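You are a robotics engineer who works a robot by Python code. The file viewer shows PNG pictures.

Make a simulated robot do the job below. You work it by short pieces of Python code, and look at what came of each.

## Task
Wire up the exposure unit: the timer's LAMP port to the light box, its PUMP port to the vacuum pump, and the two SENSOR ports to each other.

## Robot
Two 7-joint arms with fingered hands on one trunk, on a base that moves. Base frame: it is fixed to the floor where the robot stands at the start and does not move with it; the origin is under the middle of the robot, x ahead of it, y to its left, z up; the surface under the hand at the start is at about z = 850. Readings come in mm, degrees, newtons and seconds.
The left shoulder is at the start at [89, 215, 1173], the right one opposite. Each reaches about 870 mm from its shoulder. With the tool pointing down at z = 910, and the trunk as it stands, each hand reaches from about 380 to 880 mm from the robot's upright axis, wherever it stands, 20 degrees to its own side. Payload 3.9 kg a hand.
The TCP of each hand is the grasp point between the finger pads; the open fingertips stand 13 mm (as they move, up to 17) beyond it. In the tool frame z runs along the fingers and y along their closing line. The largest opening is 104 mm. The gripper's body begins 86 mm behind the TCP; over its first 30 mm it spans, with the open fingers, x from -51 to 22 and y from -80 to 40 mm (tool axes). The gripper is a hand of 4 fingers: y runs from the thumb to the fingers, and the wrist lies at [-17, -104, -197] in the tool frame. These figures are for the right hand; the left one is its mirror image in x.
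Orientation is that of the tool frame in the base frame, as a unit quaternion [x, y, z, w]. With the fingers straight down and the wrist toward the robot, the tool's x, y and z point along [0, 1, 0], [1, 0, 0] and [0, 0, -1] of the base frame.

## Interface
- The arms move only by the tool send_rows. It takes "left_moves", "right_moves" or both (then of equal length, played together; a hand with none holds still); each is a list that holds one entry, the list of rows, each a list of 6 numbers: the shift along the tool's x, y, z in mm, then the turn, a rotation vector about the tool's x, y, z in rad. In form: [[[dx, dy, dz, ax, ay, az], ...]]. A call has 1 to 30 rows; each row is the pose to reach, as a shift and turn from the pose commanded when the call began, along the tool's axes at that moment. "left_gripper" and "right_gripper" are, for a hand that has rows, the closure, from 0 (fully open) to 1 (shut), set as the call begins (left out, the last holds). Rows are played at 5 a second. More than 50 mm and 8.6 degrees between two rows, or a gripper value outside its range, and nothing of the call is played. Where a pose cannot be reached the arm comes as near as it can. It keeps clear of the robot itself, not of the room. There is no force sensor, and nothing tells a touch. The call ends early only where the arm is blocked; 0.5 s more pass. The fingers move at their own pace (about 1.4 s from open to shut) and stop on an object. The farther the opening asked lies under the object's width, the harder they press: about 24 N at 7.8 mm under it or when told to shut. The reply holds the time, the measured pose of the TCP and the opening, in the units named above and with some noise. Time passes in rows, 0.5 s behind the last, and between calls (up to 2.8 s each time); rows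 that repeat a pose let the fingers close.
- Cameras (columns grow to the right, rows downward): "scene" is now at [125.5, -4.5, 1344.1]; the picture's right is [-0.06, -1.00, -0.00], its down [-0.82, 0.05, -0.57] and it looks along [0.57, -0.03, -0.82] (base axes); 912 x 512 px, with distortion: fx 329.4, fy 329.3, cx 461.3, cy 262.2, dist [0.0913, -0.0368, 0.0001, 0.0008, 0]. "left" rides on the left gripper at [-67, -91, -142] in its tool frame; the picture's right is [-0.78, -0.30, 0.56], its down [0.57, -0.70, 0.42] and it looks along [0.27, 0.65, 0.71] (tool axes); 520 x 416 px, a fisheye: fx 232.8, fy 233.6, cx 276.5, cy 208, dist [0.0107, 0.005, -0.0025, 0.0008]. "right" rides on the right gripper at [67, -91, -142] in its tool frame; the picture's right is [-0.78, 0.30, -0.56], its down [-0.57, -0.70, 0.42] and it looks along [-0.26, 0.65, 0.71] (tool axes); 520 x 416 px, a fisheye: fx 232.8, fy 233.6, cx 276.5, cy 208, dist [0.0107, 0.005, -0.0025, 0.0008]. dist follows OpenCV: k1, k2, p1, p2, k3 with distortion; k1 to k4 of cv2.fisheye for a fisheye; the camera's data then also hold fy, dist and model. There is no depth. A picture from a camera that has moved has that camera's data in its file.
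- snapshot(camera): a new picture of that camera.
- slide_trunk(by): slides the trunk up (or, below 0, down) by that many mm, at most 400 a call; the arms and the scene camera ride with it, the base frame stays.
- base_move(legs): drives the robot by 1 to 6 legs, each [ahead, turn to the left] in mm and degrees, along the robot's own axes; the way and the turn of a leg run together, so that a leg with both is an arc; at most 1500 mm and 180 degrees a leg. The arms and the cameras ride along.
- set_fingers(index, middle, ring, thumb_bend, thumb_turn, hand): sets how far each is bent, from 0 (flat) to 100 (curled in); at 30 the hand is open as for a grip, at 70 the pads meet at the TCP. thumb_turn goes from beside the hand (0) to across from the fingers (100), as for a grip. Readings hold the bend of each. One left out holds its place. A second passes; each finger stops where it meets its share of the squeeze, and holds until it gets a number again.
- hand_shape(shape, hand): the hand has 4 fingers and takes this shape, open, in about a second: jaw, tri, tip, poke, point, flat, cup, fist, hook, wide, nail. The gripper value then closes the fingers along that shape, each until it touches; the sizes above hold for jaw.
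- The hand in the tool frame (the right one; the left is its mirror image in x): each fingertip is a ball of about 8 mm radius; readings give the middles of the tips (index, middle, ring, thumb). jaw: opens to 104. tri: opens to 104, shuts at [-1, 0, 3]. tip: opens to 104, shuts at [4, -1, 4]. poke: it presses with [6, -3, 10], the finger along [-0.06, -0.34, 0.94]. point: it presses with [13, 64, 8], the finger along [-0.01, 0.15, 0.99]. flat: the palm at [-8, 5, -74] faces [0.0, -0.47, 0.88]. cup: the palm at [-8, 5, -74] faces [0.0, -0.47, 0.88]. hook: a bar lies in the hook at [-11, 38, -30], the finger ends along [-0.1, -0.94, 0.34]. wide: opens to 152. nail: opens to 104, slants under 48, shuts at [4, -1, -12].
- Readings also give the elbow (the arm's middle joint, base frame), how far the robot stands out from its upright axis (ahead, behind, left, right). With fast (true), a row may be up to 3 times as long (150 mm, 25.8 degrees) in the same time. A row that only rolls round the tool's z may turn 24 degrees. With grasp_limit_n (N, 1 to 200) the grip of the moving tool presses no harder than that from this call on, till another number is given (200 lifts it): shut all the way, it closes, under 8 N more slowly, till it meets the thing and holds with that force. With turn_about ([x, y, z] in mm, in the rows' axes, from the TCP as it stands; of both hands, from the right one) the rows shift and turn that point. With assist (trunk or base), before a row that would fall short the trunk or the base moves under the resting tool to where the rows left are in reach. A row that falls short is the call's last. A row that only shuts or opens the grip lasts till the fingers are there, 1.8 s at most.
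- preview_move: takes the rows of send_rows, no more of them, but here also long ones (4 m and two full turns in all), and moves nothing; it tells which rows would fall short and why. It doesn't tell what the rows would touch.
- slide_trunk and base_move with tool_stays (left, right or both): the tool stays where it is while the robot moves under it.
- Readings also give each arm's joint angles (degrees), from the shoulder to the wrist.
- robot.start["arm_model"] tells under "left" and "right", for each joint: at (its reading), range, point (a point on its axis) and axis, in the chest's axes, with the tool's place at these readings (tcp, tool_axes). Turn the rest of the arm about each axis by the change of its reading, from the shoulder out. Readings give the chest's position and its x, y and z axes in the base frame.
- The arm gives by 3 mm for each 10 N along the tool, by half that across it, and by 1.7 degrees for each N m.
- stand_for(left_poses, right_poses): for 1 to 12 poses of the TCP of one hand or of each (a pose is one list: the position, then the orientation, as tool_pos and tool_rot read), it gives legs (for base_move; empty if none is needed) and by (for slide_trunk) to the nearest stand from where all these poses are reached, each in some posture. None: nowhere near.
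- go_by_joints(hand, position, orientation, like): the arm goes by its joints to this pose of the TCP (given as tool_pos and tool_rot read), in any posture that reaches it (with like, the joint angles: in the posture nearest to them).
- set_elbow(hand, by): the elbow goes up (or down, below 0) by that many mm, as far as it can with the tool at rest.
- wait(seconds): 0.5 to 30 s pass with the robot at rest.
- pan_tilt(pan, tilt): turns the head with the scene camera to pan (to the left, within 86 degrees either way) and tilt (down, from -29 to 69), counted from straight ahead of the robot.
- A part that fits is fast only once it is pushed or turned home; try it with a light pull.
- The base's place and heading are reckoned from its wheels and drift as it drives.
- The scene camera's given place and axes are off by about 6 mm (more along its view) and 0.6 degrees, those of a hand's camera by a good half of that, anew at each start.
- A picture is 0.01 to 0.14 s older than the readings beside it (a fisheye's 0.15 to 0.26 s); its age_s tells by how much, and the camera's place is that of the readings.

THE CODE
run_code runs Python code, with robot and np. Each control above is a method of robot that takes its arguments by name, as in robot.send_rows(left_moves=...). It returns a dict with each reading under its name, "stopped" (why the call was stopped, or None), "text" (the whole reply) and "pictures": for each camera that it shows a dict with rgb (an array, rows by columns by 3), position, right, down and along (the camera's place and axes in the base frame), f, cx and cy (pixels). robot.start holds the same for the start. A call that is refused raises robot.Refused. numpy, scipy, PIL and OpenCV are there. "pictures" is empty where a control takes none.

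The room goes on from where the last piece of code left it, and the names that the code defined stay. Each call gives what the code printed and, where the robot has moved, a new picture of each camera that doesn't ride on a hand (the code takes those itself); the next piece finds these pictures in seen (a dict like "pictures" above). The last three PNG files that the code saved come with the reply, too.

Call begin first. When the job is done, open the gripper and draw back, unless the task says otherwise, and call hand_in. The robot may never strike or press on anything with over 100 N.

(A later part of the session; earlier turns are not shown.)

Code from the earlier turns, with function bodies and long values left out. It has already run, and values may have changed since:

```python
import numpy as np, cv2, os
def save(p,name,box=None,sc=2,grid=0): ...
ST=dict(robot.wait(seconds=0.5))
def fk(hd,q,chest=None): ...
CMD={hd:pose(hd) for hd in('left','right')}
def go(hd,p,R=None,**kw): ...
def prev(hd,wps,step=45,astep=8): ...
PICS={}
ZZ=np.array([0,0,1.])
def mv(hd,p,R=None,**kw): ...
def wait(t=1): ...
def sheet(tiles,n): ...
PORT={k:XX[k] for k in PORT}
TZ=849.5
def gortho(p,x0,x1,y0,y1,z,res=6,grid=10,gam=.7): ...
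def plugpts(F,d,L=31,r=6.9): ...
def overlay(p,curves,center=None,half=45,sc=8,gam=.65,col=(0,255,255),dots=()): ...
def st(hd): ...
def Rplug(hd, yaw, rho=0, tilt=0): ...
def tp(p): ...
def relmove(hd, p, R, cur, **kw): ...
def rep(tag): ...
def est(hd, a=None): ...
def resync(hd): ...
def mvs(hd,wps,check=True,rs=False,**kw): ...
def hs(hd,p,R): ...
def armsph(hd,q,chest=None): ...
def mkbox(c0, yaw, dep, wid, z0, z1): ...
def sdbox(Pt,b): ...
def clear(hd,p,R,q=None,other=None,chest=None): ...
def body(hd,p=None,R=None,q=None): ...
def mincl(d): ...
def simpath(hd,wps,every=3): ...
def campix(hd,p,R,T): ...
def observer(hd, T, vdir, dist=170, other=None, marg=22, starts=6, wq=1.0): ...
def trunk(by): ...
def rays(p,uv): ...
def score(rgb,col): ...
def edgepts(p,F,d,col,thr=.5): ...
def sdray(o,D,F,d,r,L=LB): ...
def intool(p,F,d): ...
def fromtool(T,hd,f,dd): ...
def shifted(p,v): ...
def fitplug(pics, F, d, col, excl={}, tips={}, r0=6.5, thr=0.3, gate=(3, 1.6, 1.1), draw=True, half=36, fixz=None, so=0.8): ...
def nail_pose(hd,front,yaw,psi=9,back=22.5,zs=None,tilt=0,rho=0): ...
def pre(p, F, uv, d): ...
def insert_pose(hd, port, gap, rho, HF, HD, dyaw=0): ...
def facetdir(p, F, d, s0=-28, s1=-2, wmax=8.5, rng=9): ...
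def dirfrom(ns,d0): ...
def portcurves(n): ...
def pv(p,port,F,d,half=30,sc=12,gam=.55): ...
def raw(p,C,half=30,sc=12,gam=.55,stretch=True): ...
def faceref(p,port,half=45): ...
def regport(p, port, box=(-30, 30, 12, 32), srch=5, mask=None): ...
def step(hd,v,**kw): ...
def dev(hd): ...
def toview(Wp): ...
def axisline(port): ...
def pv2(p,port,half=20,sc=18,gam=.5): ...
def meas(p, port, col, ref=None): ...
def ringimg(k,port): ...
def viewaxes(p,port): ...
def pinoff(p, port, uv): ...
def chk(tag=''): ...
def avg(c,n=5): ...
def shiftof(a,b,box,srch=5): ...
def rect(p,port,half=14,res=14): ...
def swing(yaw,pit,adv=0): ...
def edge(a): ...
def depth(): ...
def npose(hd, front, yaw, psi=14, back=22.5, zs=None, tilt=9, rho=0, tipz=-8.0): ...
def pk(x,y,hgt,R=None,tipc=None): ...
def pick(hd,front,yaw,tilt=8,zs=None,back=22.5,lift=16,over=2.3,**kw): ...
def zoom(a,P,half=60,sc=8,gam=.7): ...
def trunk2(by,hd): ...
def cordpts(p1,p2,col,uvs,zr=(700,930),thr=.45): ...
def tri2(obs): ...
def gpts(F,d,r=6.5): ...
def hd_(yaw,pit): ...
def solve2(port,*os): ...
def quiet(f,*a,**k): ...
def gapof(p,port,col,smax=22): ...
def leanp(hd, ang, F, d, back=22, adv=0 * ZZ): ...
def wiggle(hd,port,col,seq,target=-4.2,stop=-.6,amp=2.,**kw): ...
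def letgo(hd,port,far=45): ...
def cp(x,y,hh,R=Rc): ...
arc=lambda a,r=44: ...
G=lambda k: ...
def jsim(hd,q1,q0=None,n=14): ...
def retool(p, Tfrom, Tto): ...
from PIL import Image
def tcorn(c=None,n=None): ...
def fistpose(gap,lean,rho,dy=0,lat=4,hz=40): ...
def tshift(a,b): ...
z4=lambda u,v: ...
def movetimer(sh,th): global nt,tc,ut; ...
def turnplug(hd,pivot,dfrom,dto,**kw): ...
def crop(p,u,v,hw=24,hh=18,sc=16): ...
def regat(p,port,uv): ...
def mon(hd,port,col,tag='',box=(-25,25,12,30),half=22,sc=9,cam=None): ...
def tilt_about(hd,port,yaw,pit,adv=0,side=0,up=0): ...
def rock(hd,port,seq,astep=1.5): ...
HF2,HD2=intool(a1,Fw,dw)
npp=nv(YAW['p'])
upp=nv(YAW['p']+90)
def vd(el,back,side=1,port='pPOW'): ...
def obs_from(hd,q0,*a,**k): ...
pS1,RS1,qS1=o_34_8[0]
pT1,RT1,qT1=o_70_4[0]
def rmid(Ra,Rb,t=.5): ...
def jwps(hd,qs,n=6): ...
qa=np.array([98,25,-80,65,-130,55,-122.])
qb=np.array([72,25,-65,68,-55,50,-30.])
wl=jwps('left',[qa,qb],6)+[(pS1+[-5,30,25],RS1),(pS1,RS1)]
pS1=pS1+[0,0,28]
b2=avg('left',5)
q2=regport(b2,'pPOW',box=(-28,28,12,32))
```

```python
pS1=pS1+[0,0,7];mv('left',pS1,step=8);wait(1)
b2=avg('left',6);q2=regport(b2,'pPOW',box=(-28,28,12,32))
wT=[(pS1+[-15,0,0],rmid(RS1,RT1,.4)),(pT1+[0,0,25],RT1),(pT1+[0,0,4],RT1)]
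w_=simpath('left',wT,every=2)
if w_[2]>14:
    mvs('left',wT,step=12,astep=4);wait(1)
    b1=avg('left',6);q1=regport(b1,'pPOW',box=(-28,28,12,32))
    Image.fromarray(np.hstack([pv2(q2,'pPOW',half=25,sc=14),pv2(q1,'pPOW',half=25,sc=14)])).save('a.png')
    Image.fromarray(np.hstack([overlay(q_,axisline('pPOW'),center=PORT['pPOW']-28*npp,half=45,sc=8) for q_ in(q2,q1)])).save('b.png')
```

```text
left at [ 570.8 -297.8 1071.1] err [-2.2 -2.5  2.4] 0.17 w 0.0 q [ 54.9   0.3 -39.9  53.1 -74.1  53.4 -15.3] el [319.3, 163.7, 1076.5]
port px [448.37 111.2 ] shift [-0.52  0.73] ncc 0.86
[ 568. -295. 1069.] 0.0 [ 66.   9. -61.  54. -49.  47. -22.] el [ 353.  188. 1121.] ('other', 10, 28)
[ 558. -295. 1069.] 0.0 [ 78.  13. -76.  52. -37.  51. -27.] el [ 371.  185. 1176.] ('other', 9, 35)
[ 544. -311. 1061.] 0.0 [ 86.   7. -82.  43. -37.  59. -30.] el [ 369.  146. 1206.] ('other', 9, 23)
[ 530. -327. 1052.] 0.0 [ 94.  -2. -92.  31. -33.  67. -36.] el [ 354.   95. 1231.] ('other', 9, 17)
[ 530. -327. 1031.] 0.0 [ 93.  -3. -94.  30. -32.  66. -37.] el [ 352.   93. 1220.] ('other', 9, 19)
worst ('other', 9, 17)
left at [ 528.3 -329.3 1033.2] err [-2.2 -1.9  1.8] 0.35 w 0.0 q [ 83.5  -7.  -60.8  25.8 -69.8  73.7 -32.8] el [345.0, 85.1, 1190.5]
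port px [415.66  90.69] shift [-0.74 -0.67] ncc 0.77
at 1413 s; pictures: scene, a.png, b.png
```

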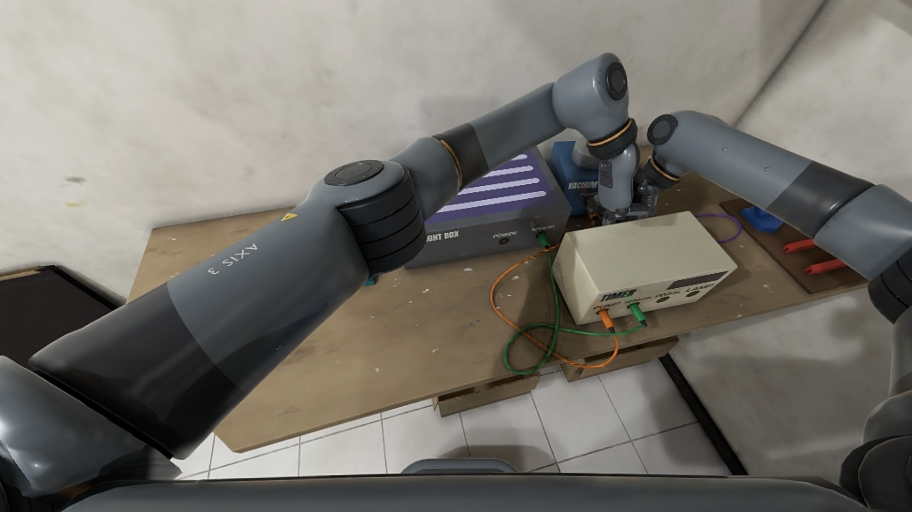

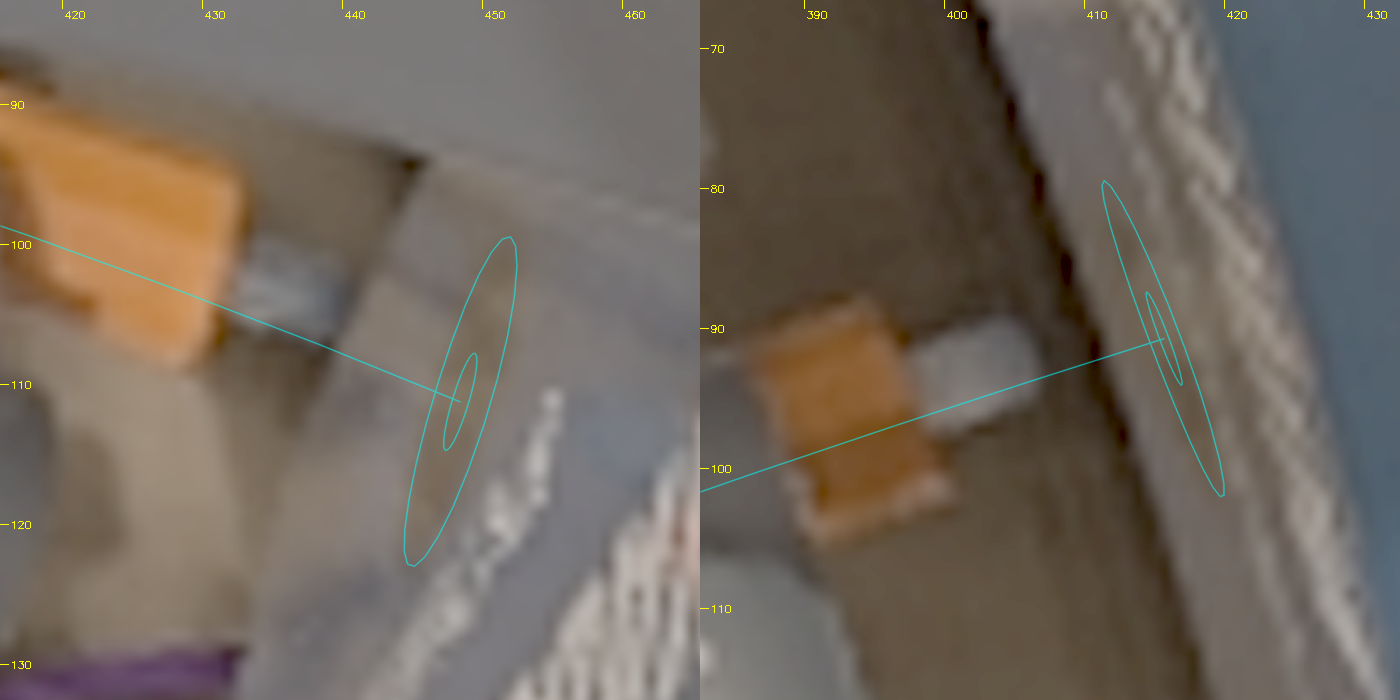

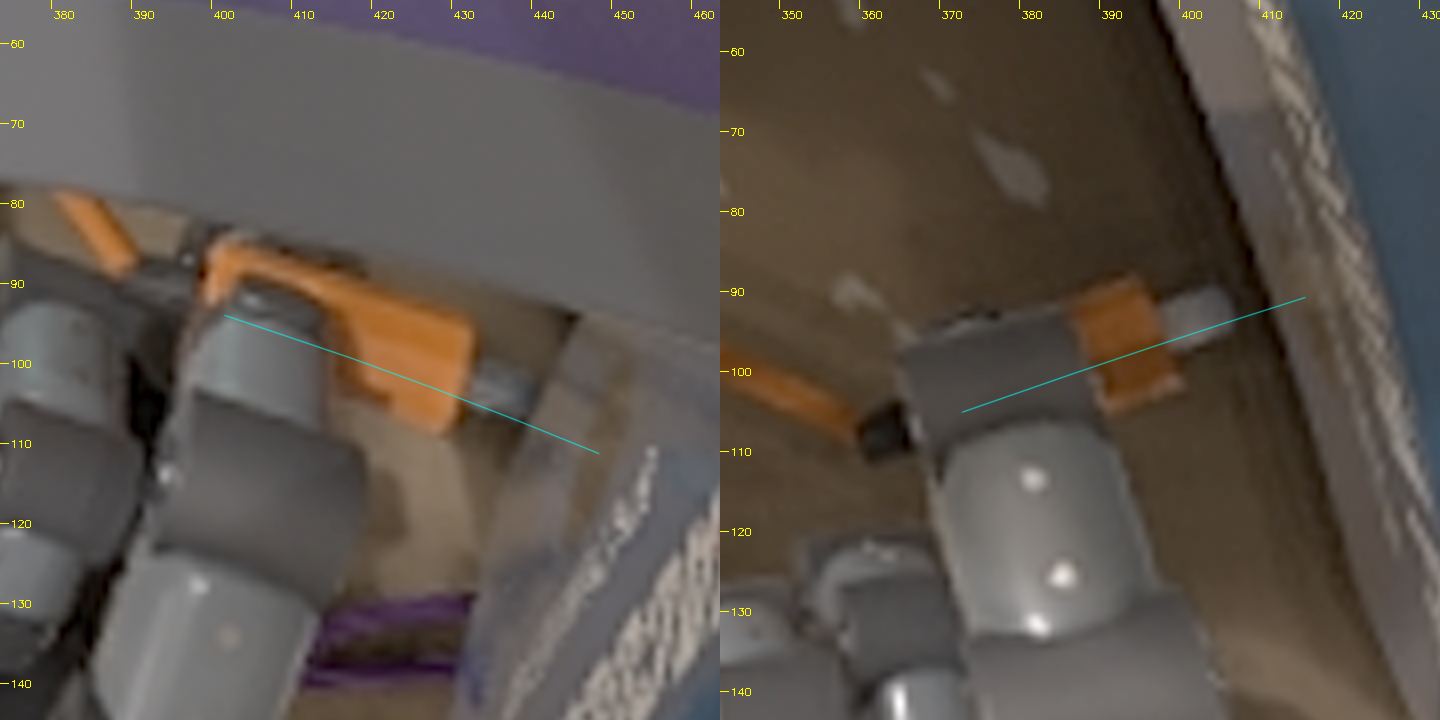

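```python
oa=pinoff(q2,'pPOW',(436.3,103.4));ob=pinoff(q1,'pPOW',(402.5,93.2));c1=solve2('pPOW',oa,ob)
oa2=pinoff(q2,'pPOW',(392.5,88.8));ob2=pinoff(q1,'pPOW',(362.5,107.8));c2=solve2('pPOW',oa2,ob2)
Bp=np.c_[npp,upp,ZZ]
Fs=PORT['pPOW']-17.5*npp+c1
nA=facetdir(q2,Fs,npp,s0=-13,s1=-1);nA2=facetdir(q2,Fs,npp,s0=-27,s1=-1)
a1=avg('right',5);F,d=fromtool(tp(a1),'right',HF2,HD2);nC=facetdir(a1,F,d,s0=-26,s1=-5)
print('model',(F-PORT['pPOW'])@Bp,np.degrees(d@Bp))
print(np.degrees(dirfrom([nA,nA2,nC,nC],npp)@Bp),np.degrees((c1-c2)@Bp/42))
Image.fromarray(overlay(a1,plugpts(F,d),center=F-15*d,half=40,sc=10)).save('a.png')
```

```text
offset -2.51 along (left,up) [-0.66  0.75] out 12.4
offset -1.53 along (left,up) [-0.94  0.34] out 13.1
pin is left 0.61 up -2.80
offset -2.03 along (left,up) [-0.66  0.75] out 54.2
offset -0.83 along (left,up) [-0.94  0.34] out 55.6
pin is left -0.13 up -2.81
  facet turn -2.25 peak 1.17
  facet turn 0.0 peak 1.96
  facet turn 0.5 peak 1.68
model [-18.4  -0.1  -1. ] [57.3  0.3 -0.3]
[57.3  0.3 -1.2] [-0.  1.  0.]
at 1413 s; pictures: a.png
```

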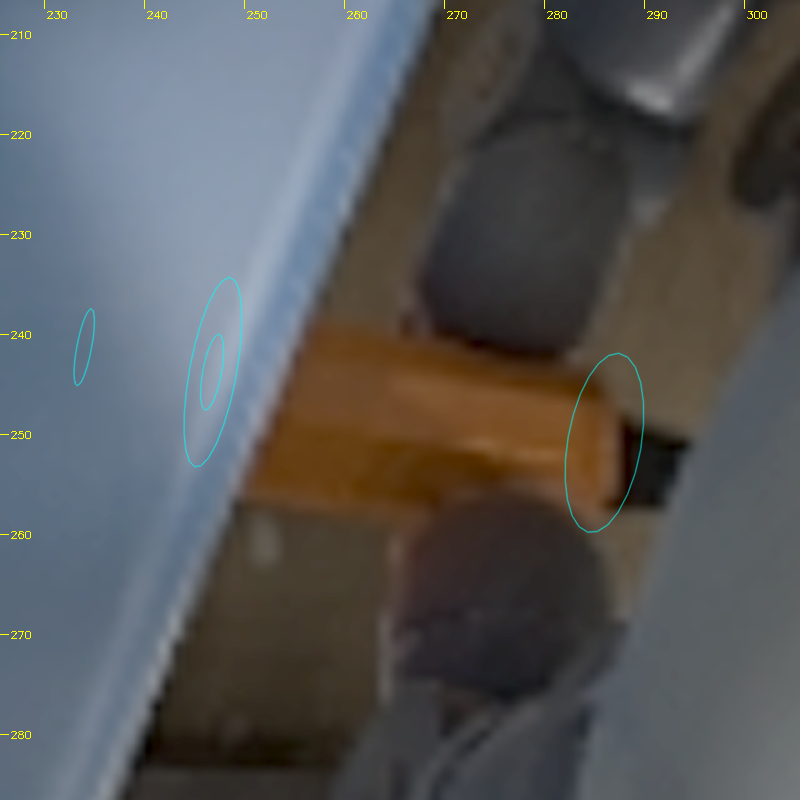

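```python
step('right',-c1+5*npp,step=1.2);wait(1)
b1=avg('left',6);q1=regport(b1,'pPOW',box=(-28,28,12,32))
mvs('left',[(pT1+[0,0,25],RT1),(pS1+[-15,0,0],rmid(RS1,RT1,.4)),(pS1,RS1)],step=12,astep=4);wait(1)
b2=avg('left',6);q2=regport(b2,'pPOW',box=(-28,28,12,32))
Image.fromarray(np.hstack([pv2(q2,'pPOW',half=25,sc=14),pv2(q1,'pPOW',half=25,sc=14)])).save('a.png')
Image.fromarray(np.hstack([raw(q_,PORT['pPOW']-4*npp,half=25,sc=14) for q_ in(q2,q1)])).save('b.png');print(dev('right'))
```

```text
port px [419.94  87.03] shift [ 3.52 -4.33] ncc 0.55
left at [ 571.6 -297.  1070.6] err [-1.4 -1.7  1.9] 0.1 w 0.0 q [ 60.1   6.9 -54.5  54.9 -55.5  45.9 -19.5] el [337.5, 184.6, 1098.0]
port px [447.31 111.77] shift [-1.31  1.9 ] ncc 0.85
(array([-1.1, -0.5, -1.8]), array([0.2, 0.3, 0.3]))
at 1420 s; pictures: scene, a.png, b.png
```

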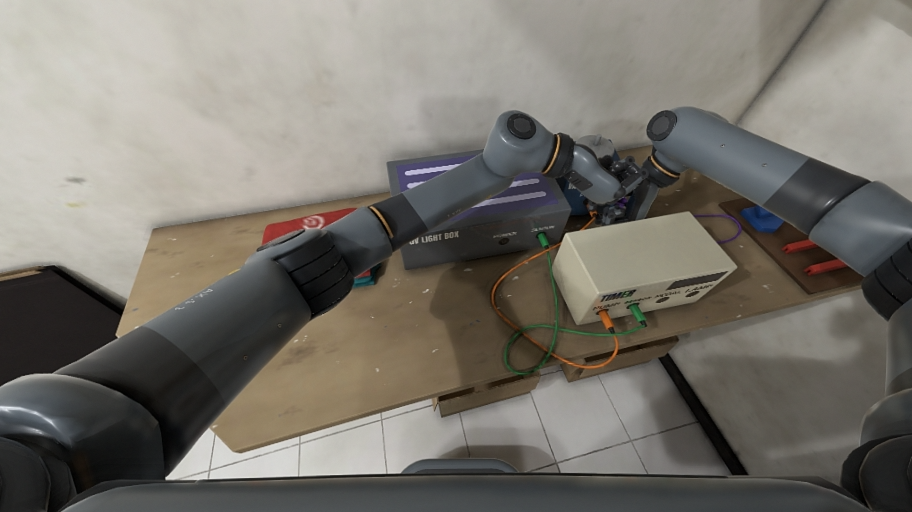

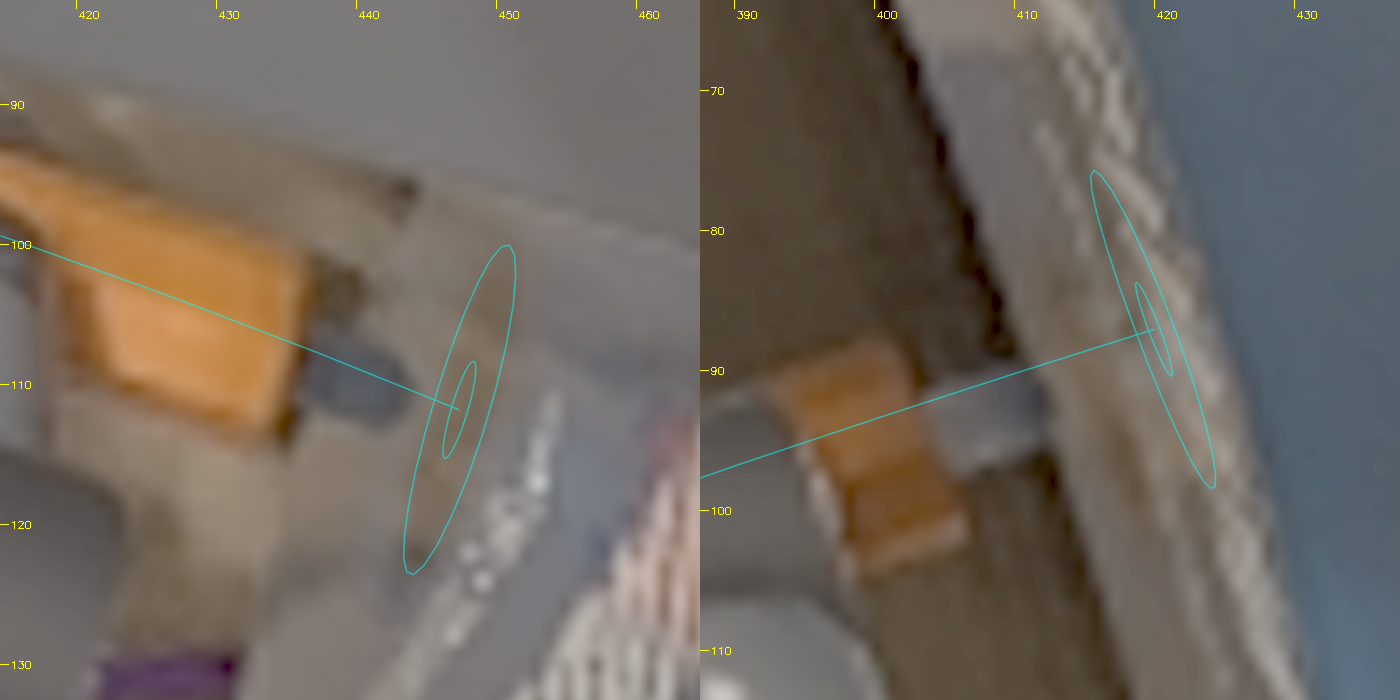

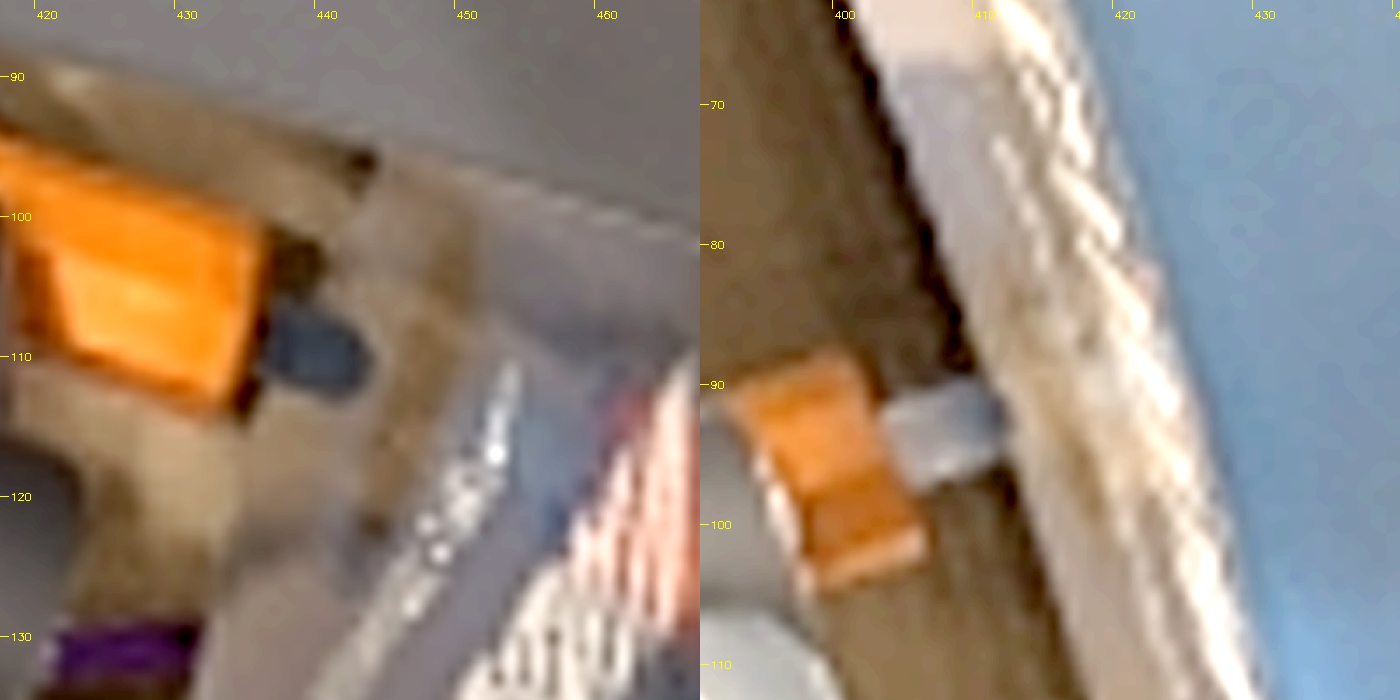

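```python
step('right',-1.05*ZZ-.3*upp,step=1.);wait(.8)
D0=(dev('right')[0]+dev('right')[0])/2;ims=[]
mon('right','pPOW','o','start',box=(-28,28,12,32))
for k in(2.5,2,2,1.5):
    step('right',k*npp,step=1.);g_,d_=mon('right','pPOW','o','+%g'%k,box=(-28,28,12,32))
    if d_<-2.6: break
Image.fromarray(sheet(ims,5)).save('a.png');st('right')
```

```text
start gap (11.2, 0.9) | give along -0.1 side -0.0 up 0.0 | port px 447.4 111.6
+2.5 gap (9.2, 0.4) | give along -0.8 side 1.2 up 0.7 | port px 447.3 111.8
+2 gap (8.4, 0.3) | give along -0.8 side 1.1 up -0.5 | port px 447.3 111.9
+2 gap (7.3, 0.3) | give along -0.7 side 1.1 up 0.1 | port px 447.7 111.8
+1.5 gap (7.3, 0.0) | give along -2.2 side 0.5 up -1.2 | port px 447.2 112.5
right [ 629.5 -281.9  892.2] w 7.5 [[7.9, 8.4, -12.5], [-11.6, -1.7, -57.0], [-30.1, -4.0, -65.4], [0.0, -14.2, -12.9]] [75.0, 100.0, 100.0, 50.0, 100.0]
at 1428 s; pictures: scene, a.png
```

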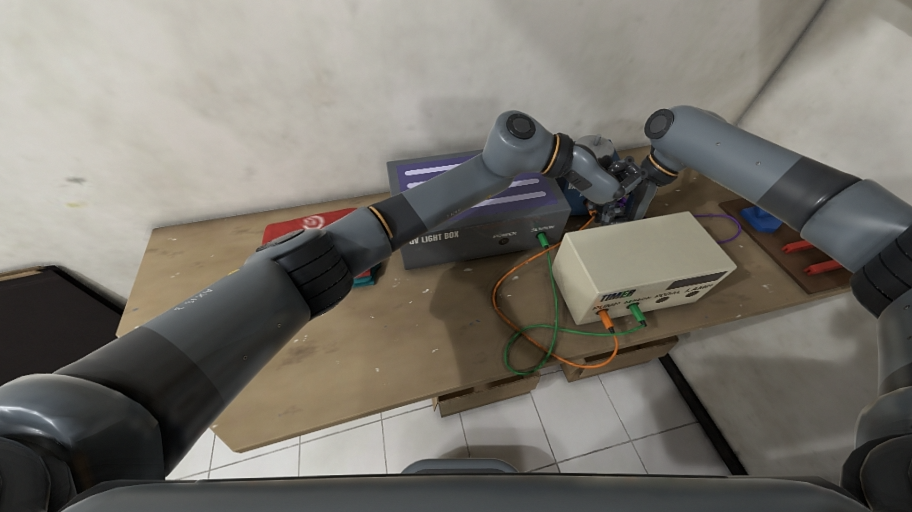

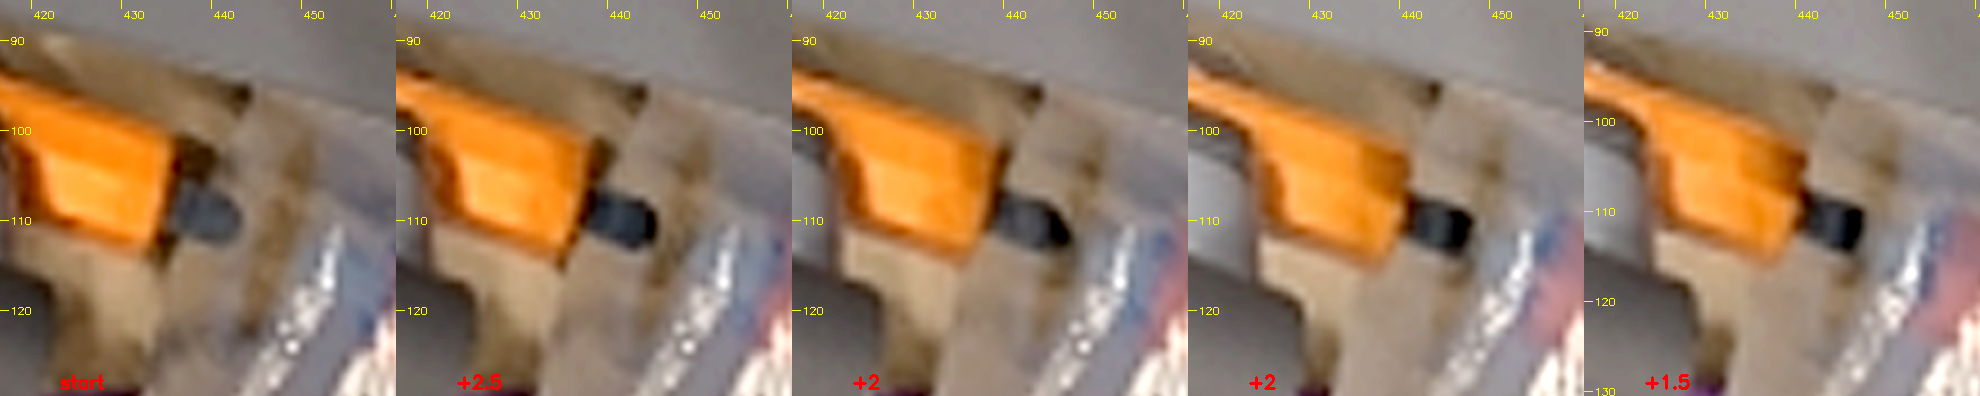

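```python
bx=(-28,28,12,32);ims=[]
v_,w_=viewaxes(q2,'pPOW');e1=v_-(v_@npp)*npp;e1/=np.linalg.norm(e1);print(e1@Bp,w_@Bp)
pc=CMD['right'][0].copy()
for nm,dv in(('to cam',-1.3*e1),('away',1.3*e1),('w+',1.*w_),('w-',-1.*w_)):
    go('right',pc+dv,step=.6,verbose=False);g_,d_=mon('right','pPOW','o',nm,box=bx)
    if g_<6.2: break
Image.fromarray(sheet(ims,4)).save('a.png');st('right')
```

```text
[-0.  -0.8 -0.7] [ 0.  -0.7  0.8]
to cam gap (7.1, 0.3) | give along -2.8 side -0.0 up -0.5 | port px 447.4 112.2
away gap (6.9, 0.5) | give along -0.9 side 0.8 up 0.3 | port px 447.7 112.2
w+ gap (6.8, 0.7) | give along -1.5 side -0.5 up -0.4 | port px 447.5 112.4
w- gap (6.4, 0.2) | give along -1.6 side -0.1 up -0.1 | port px 447.6 112.2
right [ 630.4 -281.3  892.1] w 7.4 [[7.9, 8.4, -12.5], [-11.6, -1.7, -57.0], [-30.1, -4.0, -65.4], [-0.2, -13.7, -13.0]] [75.0, 100.0, 100.0, 50.0, 100.0]
at 1434 s; pictures: scene, a.png
```

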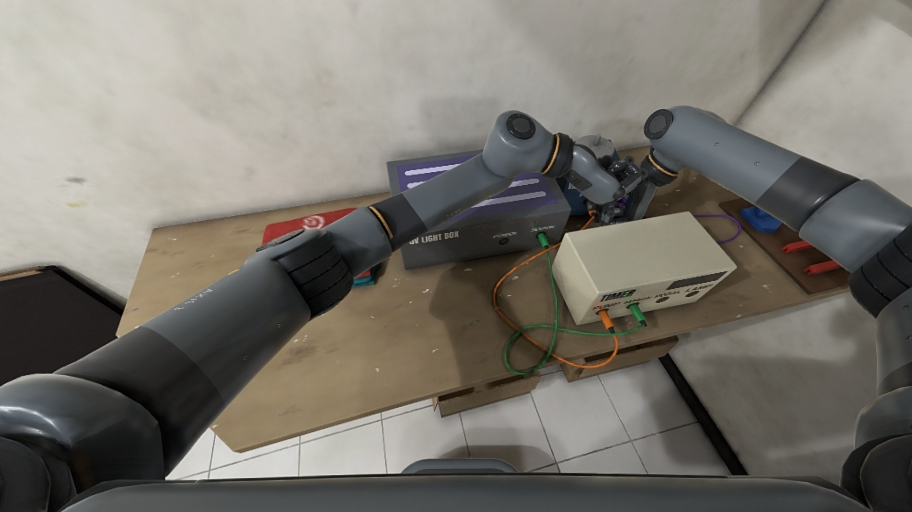

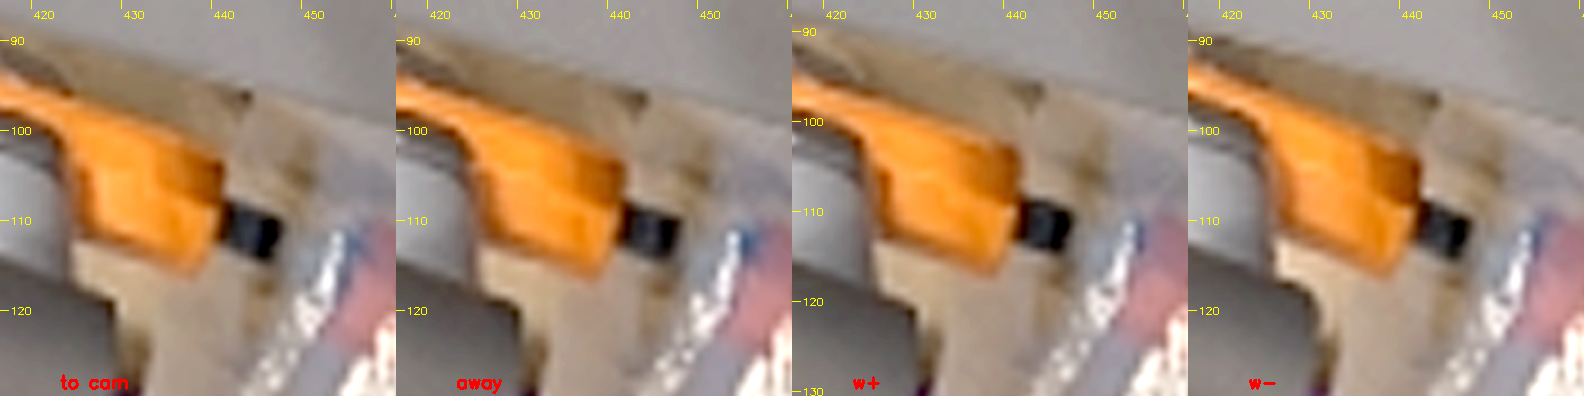

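```python
ims=[];ref0=avg('left',4)
go('right',pc+.3*e1,hold=3,grip=1.0,grasp_limit_n=22,verbose=False,step=.6)
step('right',1.6*npp,step=.8);g_,d_=mon('right','pPOW','o','push',box=bx)
for nm,sq in(('vis',[(2,-2.2),(-2,2.2)]*2),('inv',[(2.2,2),(-2.2,-2)]*2)):
    rock('right','pPOW',sq);g_,d_=mon('right','pPOW','o',nm,box=bx)
    l=avg('left',2);print('   pump',shiftof(ref0,l,(452,130,490,200),6),'lightbox',shiftof(ref0,l,(380,40,450,90),6),'timer',shiftof(ref0,l,(120,60,220,110),6))
    if g_<1: break
    if d_>-3.4: step('right',min(1.6,d_+3.6)*npp,step=.8)
Image.fromarray(sheet(ims,3)).save('a.png');st('right');save(l,'l.png')
```

```text
push gap (6.8, 0.7) | give along -2.5 side -0.1 up 1.0 | port px 447.5 112.5
vis gap (5.5, 0.8) | give along -1.2 side 0.3 up 0.6 | port px 447.7 112.3
   pump (np.float64(0.0), np.float64(0.17), 0.98) lightbox (np.float64(-0.67), np.float64(0.33), 0.69) timer (np.float64(-0.17), np.float64(0.0), 0.99)
inv gap (4.4, 0.4) | give along -1.7 side 0.6 up 0.6 | port px 447.7 112.4
   pump (np.float64(0.17), np.float64(0.0), 0.97) lightbox (np.float64(0.5), np.float64(0.0), 0.82) timer (np.float64(0.0), np.float64(0.0), 0.99)
right [ 633.3 -281.7  894.8] w 7.1 [[7.9, 8.4, -12.5], [-10.6, -1.7, -57.8], [-30.1, -4.0, -65.4], [1.0, -12.8, -13.9]] [75.0, 100.0, 100.0, 50.0, 100.0]
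at 1447 s; pictures: scene, a.png, l.png
```

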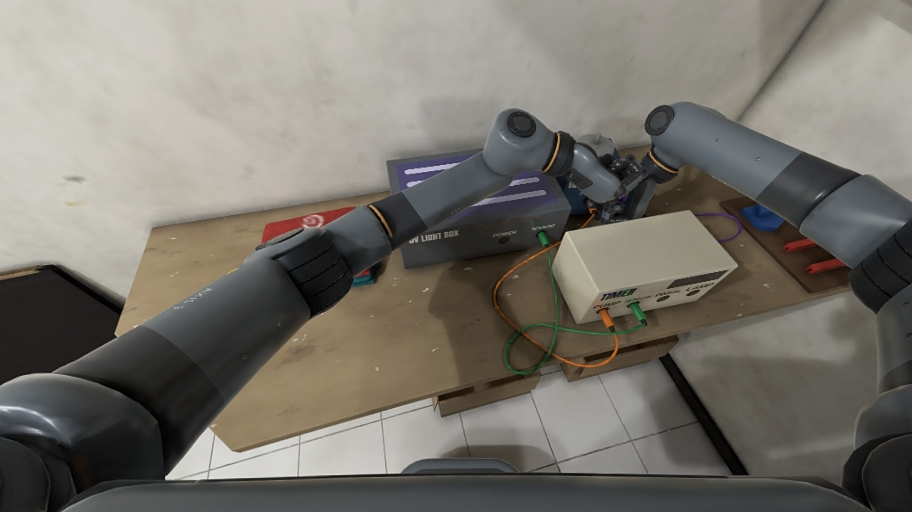

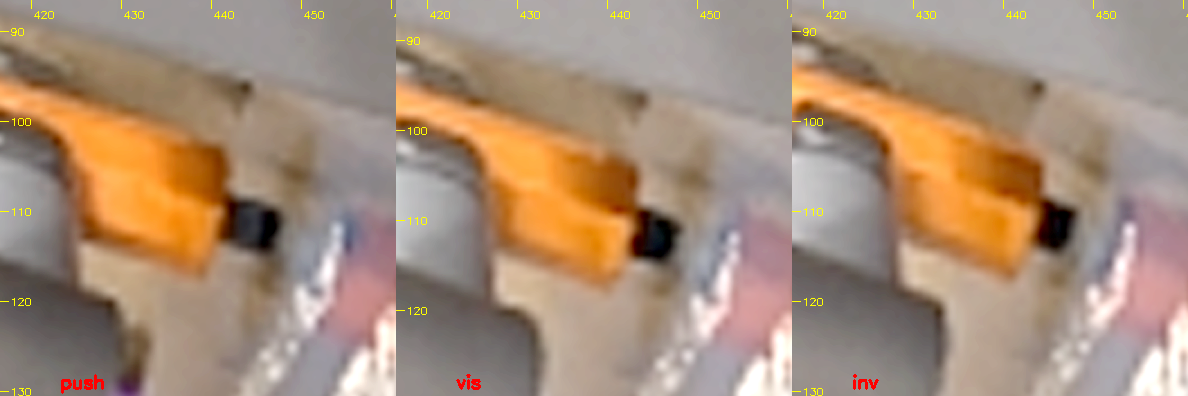

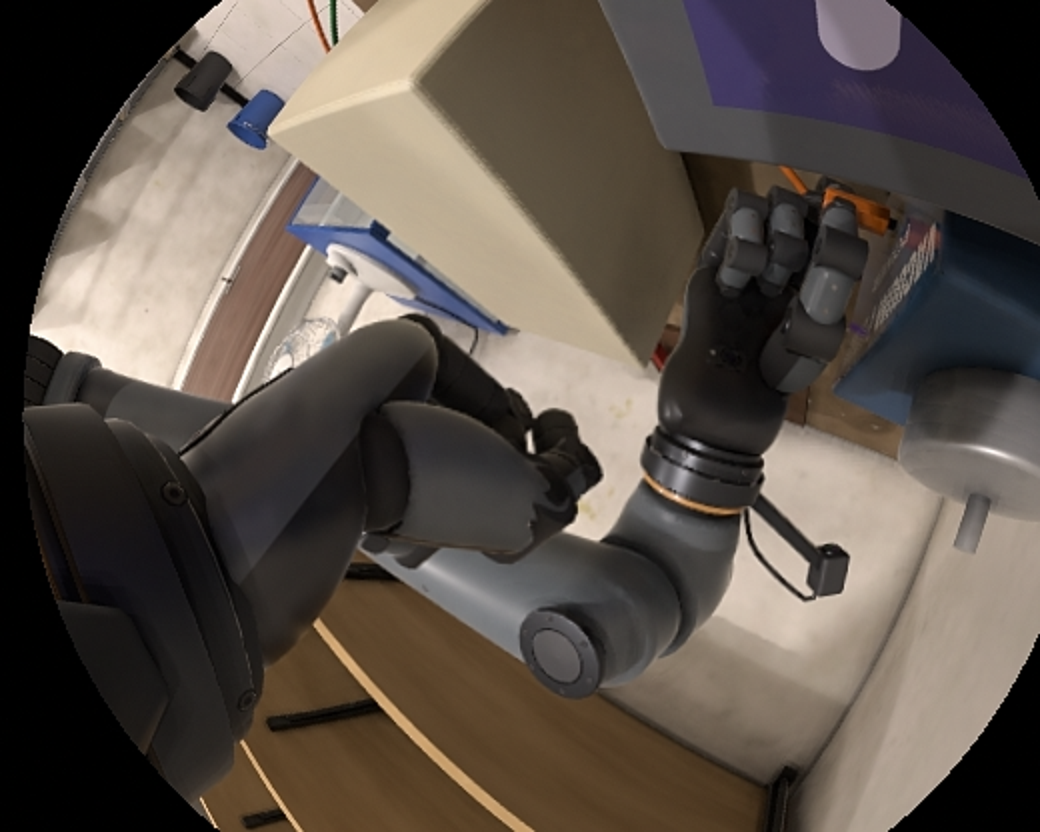

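```python
ims=[]
for nm,sq in(('vis',[(2,-2.2),(-2,2.2)]*2),('inv',[(2.2,2),(-2.2,-2)]*2))*2:
    rock('right','pPOW',sq);g_,d_=mon('right','pPOW','o',nm,box=bx)
    l=avg('left',2);sp=shiftof(ref0,l,(452,130,490,200),6);print('   pump',sp,'timer',shiftof(ref0,l,(120,60,220,110),6))
    if g_<1 or sp[0]>1.5: break
    if d_>-3.6: step('right',min(1.6,d_+3.8)*npp,step=.8)
Image.fromarray(sheet(ims,4)).save('a.png');st('right')
c=clear('right',*est('right'));print(np.round(c['pump'],1))
```

```text
vis gap (4.0, 0.5) | give along -2.5 side -0.0 up 0.5 | port px 447.9 112.6
   pump (np.float64(0.83), np.float64(-0.17), 0.94) timer (np.float64(0.0), np.float64(0.0), 0.99)
inv gap (3.0, 0.7) | give along -2.8 side 0.2 up 0.4 | port px 448.1 112.3
   pump (np.float64(1.0), np.float64(-0.33), 0.95) timer (np.float64(0.0), np.float64(0.0), 0.99)
vis gap (1.2, 0.5) | give along -3.0 side 1.8 up 1.4 | port px 447.8 112.3
   pump (np.float64(0.83), np.float64(-0.5), 0.93) timer (np.float64(-0.17), np.float64(0.0), 0.99)
inv gap (-1.5, 1.0) | give along -3.6 side 0.3 up 0.1 | port px 447.8 112.2
   pump (np.float64(0.33), np.float64(0.17), 0.94) timer (np.float64(0.0), np.float64(0.0), 0.99)
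right [ 635.4 -281.6  893.2] w 7.0 [[7.9, 8.4, -12.5], [-10.6, -1.7, -57.8], [-30.1, -4.0, -65.4], [1.2, -12.8, -13.0]] [75.0, 100.0, 100.0, 50.0, 100.0]
[75.4 34.9 12.  21.6 30.7 46.6 15.5 -2.1  1.5  6.6 17.1 46.5 52.6]
at 1466 s; pictures: scene, a.png
```

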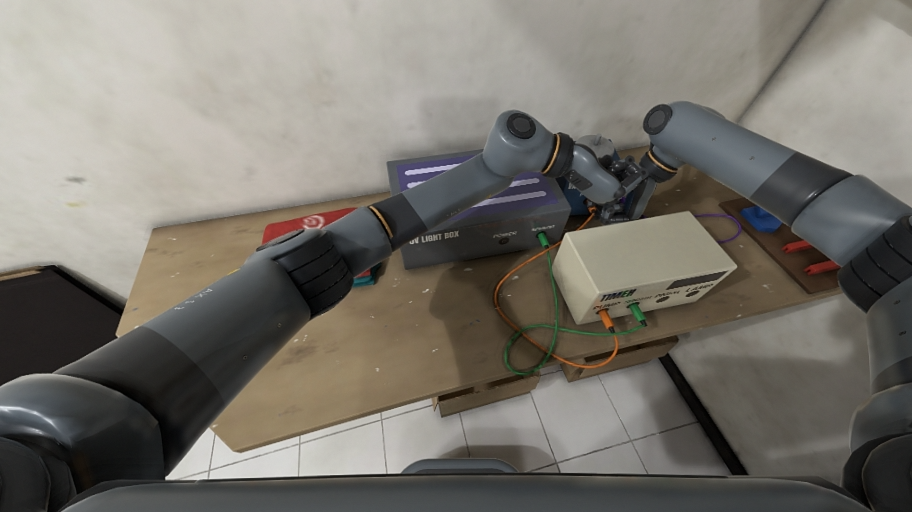

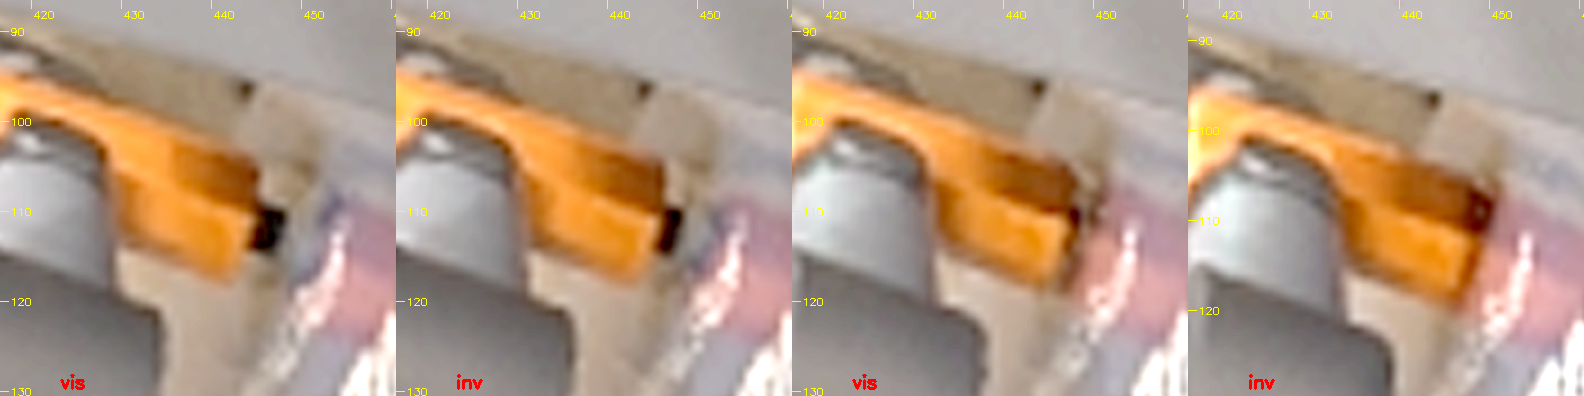

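```python
ims=[]
step('right',.8*npp,step=.8)
rock('right','pPOW',[(1.5,-1.7),(-1.5,1.7),(1.7,1.5),(-1.7,-1.5)]*2);g_,d_=mon('right','pPOW','o','rock',box=bx,half=16,sc=13)
l=avg('left',2);print('   pump',shiftof(ref0,l,(452,130,490,200),6))
step('right',-5.8*npp,step=.8);mon('right','pPOW','o','pull',box=bx,half=16,sc=13)
step('right',4.8*npp,step=.8);g_,d_=mon('right','pPOW','o','press',box=bx,half=16,sc=13)
Image.fromarray(sheet(ims,3)).save('a.png');st('right')
```

```text
rock gap (-1.6, 0.8) | give along -2.5 side 0.3 up 0.8 | port px 447.7 112.2
   pump (np.float64(0.33), np.float64(0.17), 0.94)
pull gap (-1.4, 0.7) | give along 2.1 side -0.7 up -0.7 | port px 446.4 112.7
press gap (-1.6, 0.7) | give along -1.8 side 0.4 up -0.5 | port px 447.7 112.3
right [ 637.2 -281.1  893.7] w 7.2 [[7.6, 8.7, -12.1], [-11.5, -1.4, -58.0], [-30.1, -4.0, -65.4], [0.9, -14.1, -12.7]] [75.0, 100.0, 100.0, 50.0, 100.0]
at 1478 s; pictures: scene, a.png
```

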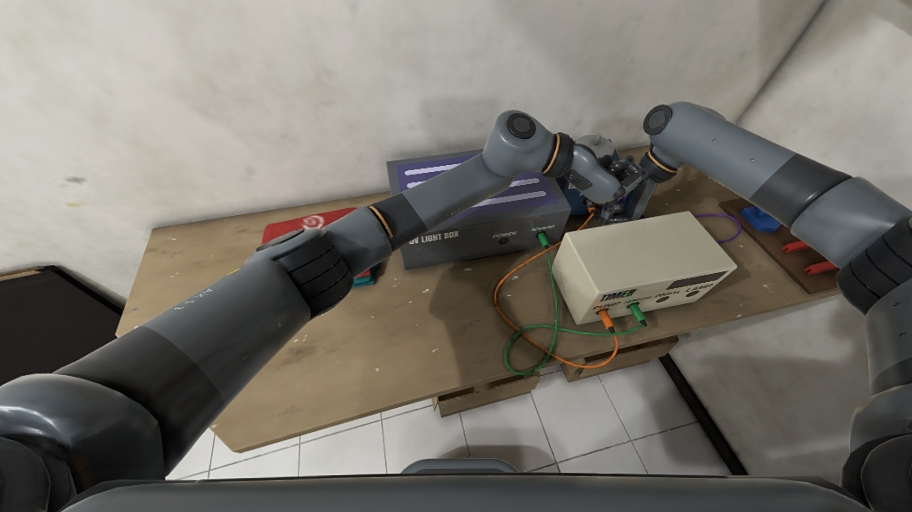

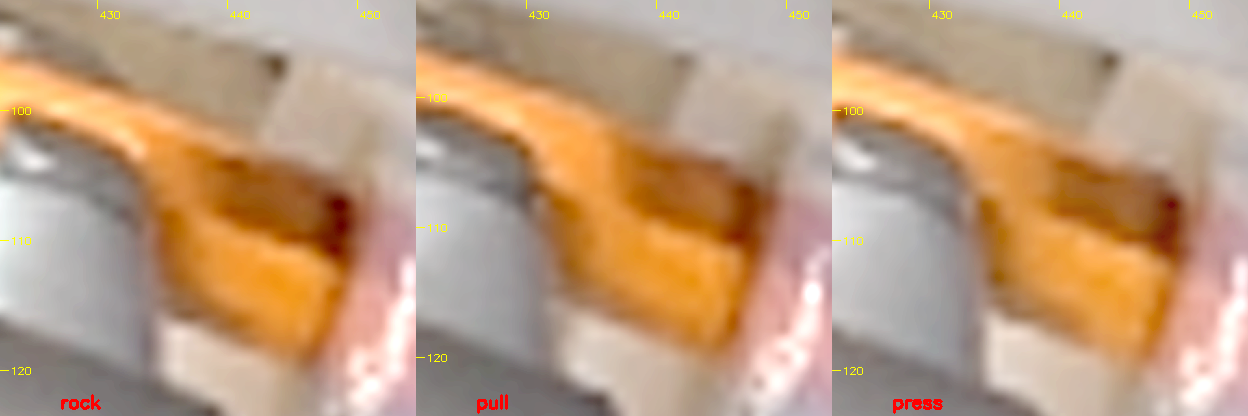

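```python
step('right',(d_+.3)*npp,step=.8)
go('right',CMD['right'][0],hold=5,grip=.81,verbose=False);st('right')
p,R=CMD['right']
ww=[(p-3*npp-3*R[:,2],None),(p-5*npp-18*R[:,2],None),(p-8*npp-45*R[:,2],None),(p-8*npp-60*R[:,2]+[0,-20,100],None)]
w_=simpath('right',ww,every=2)
mvs('right',ww[:3],step=4,verbose=False);mvs('right',ww[3:],step=15)
wait(.8);b2=avg('left',6)
Image.fromarray(crop(b2,425,105,45,35,11)).save('a.png');save(avg('right',3),'r.png')
```

```text
right [ 637.  -281.3  892.4] w 21.0 [[8.7, 17.1, -12.6], [-11.2, -2.8, -45.8], [-30.0, -6.9, -54.4], [-0.2, -19.1, -13.5]] [72.0, 93.0, 95.0, 50.0, 100.0]
[ 635. -284.  897.] 0.0 [ 58.  61. -64.  71. 107. -76. 123.] el [ 286. -426. 1186.] ('pump', 7, 0)
[ 624. -319.  919.] 0.0 [ 58.  66. -64.  72. 110. -78. 120.] el [ 273. -441. 1202.] ('timer', 3, 6)
[ 623. -335.  973.] 0.0 [ 64.  71. -67.  73. 114. -82. 120.] el [ 267. -449. 1233.] ('timer', 3, 12)
[ 622. -352. 1027.] 0.0 [ 71.  75. -70.  72. 119. -86. 119.] el [ 262. -452. 1263.] ('timer', 4, 36)
worst ('pump', 7, 0)
right at [ 620.9 -351.4 1026. ] err [-1.2  0.2 -1.4] 0.63 w 21.0 q [ 60.2  71.3 -52.   72.4 109.6 -92.8 121.9] el [262.4, -455.2, 1225.9]
at 1487 s; pictures: scene, a.png, r.png
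```

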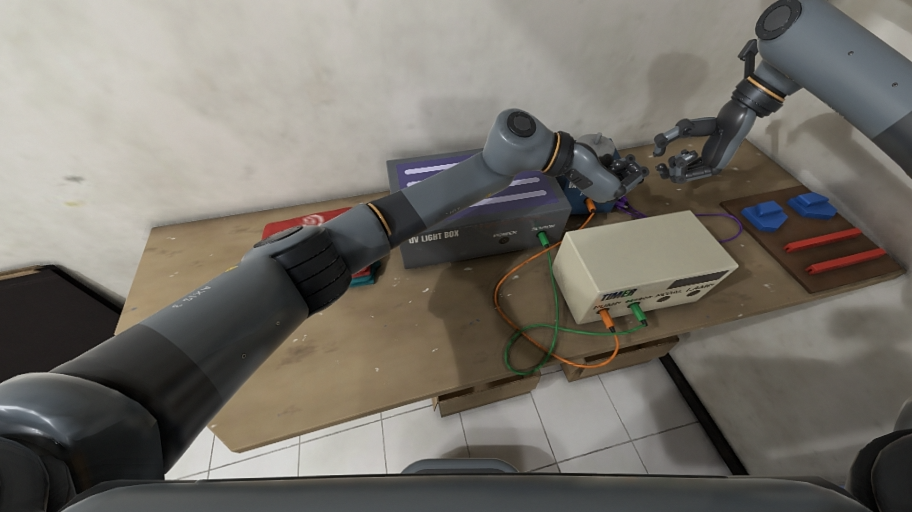

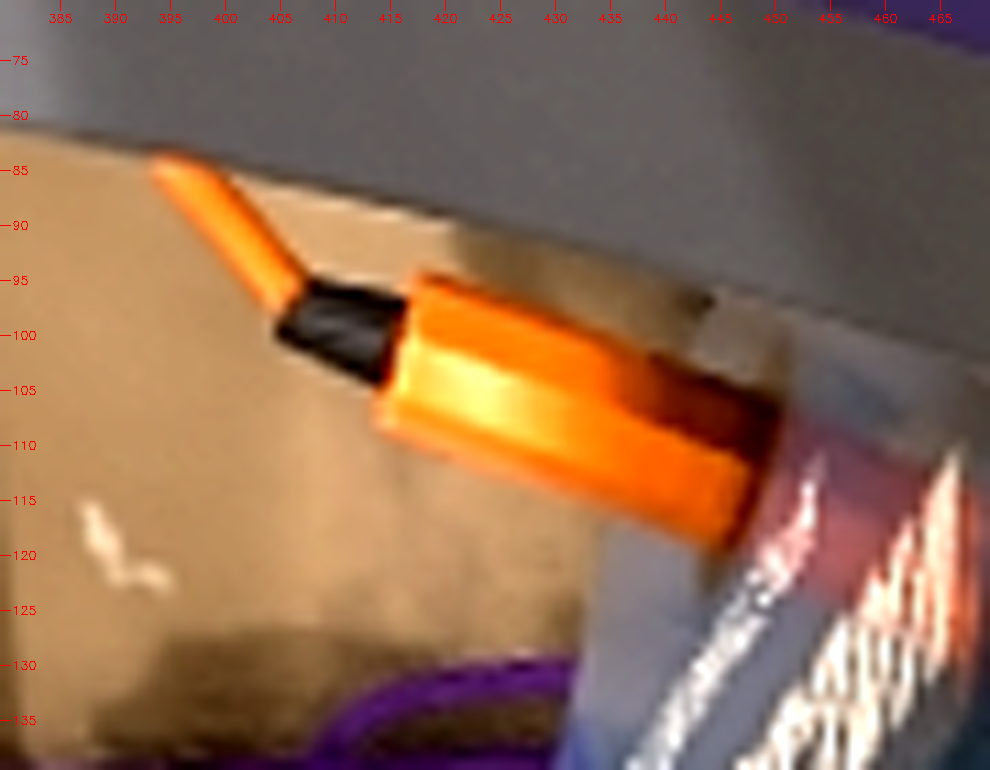

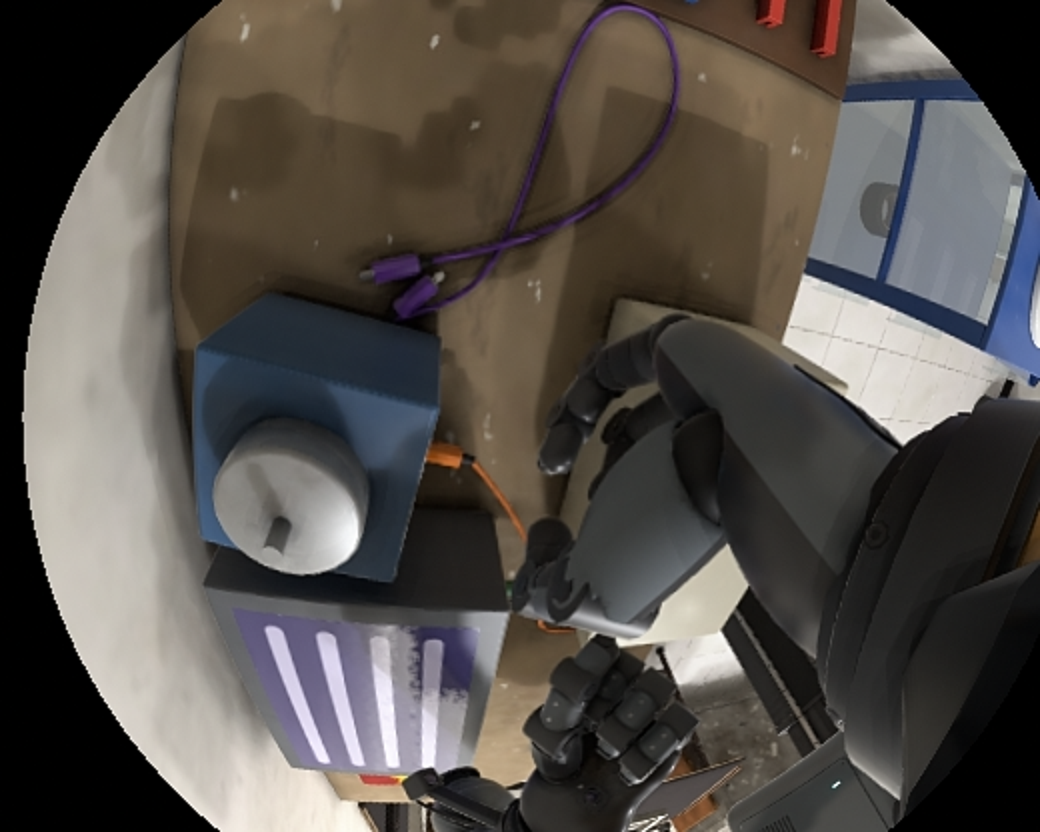

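```python
PICS['purpleC']=avg('right',5)
resync('left');p,R=CMD['left'];mvs('left',[(p+[-40,120,30],None),(np.array([470,40,1080.]),Rplug('left',10,45,0))],step=30)
Image.fromarray(gortho(PICS['purpleC'],500,820,-620,-300,TZ+3,res=3.2,grid=20)).save('a.png')
Image.fromarray(gortho(PICS['purpleB'],640,770,-430,-330,TZ+6.5,res=8,grid=10)).save('b.png')
```

```text
left at [ 470.4   39.1 1078. ] err [ 0.4 -0.9 -2. ] 0.55 w 0.0 q [ 75.4  63.4 -61.7 108.1 -82.4  87.1 -19.3] el [307.4, 411.5, 1258.1]
at 1492 s; pictures: scene, a.png, b.png
```

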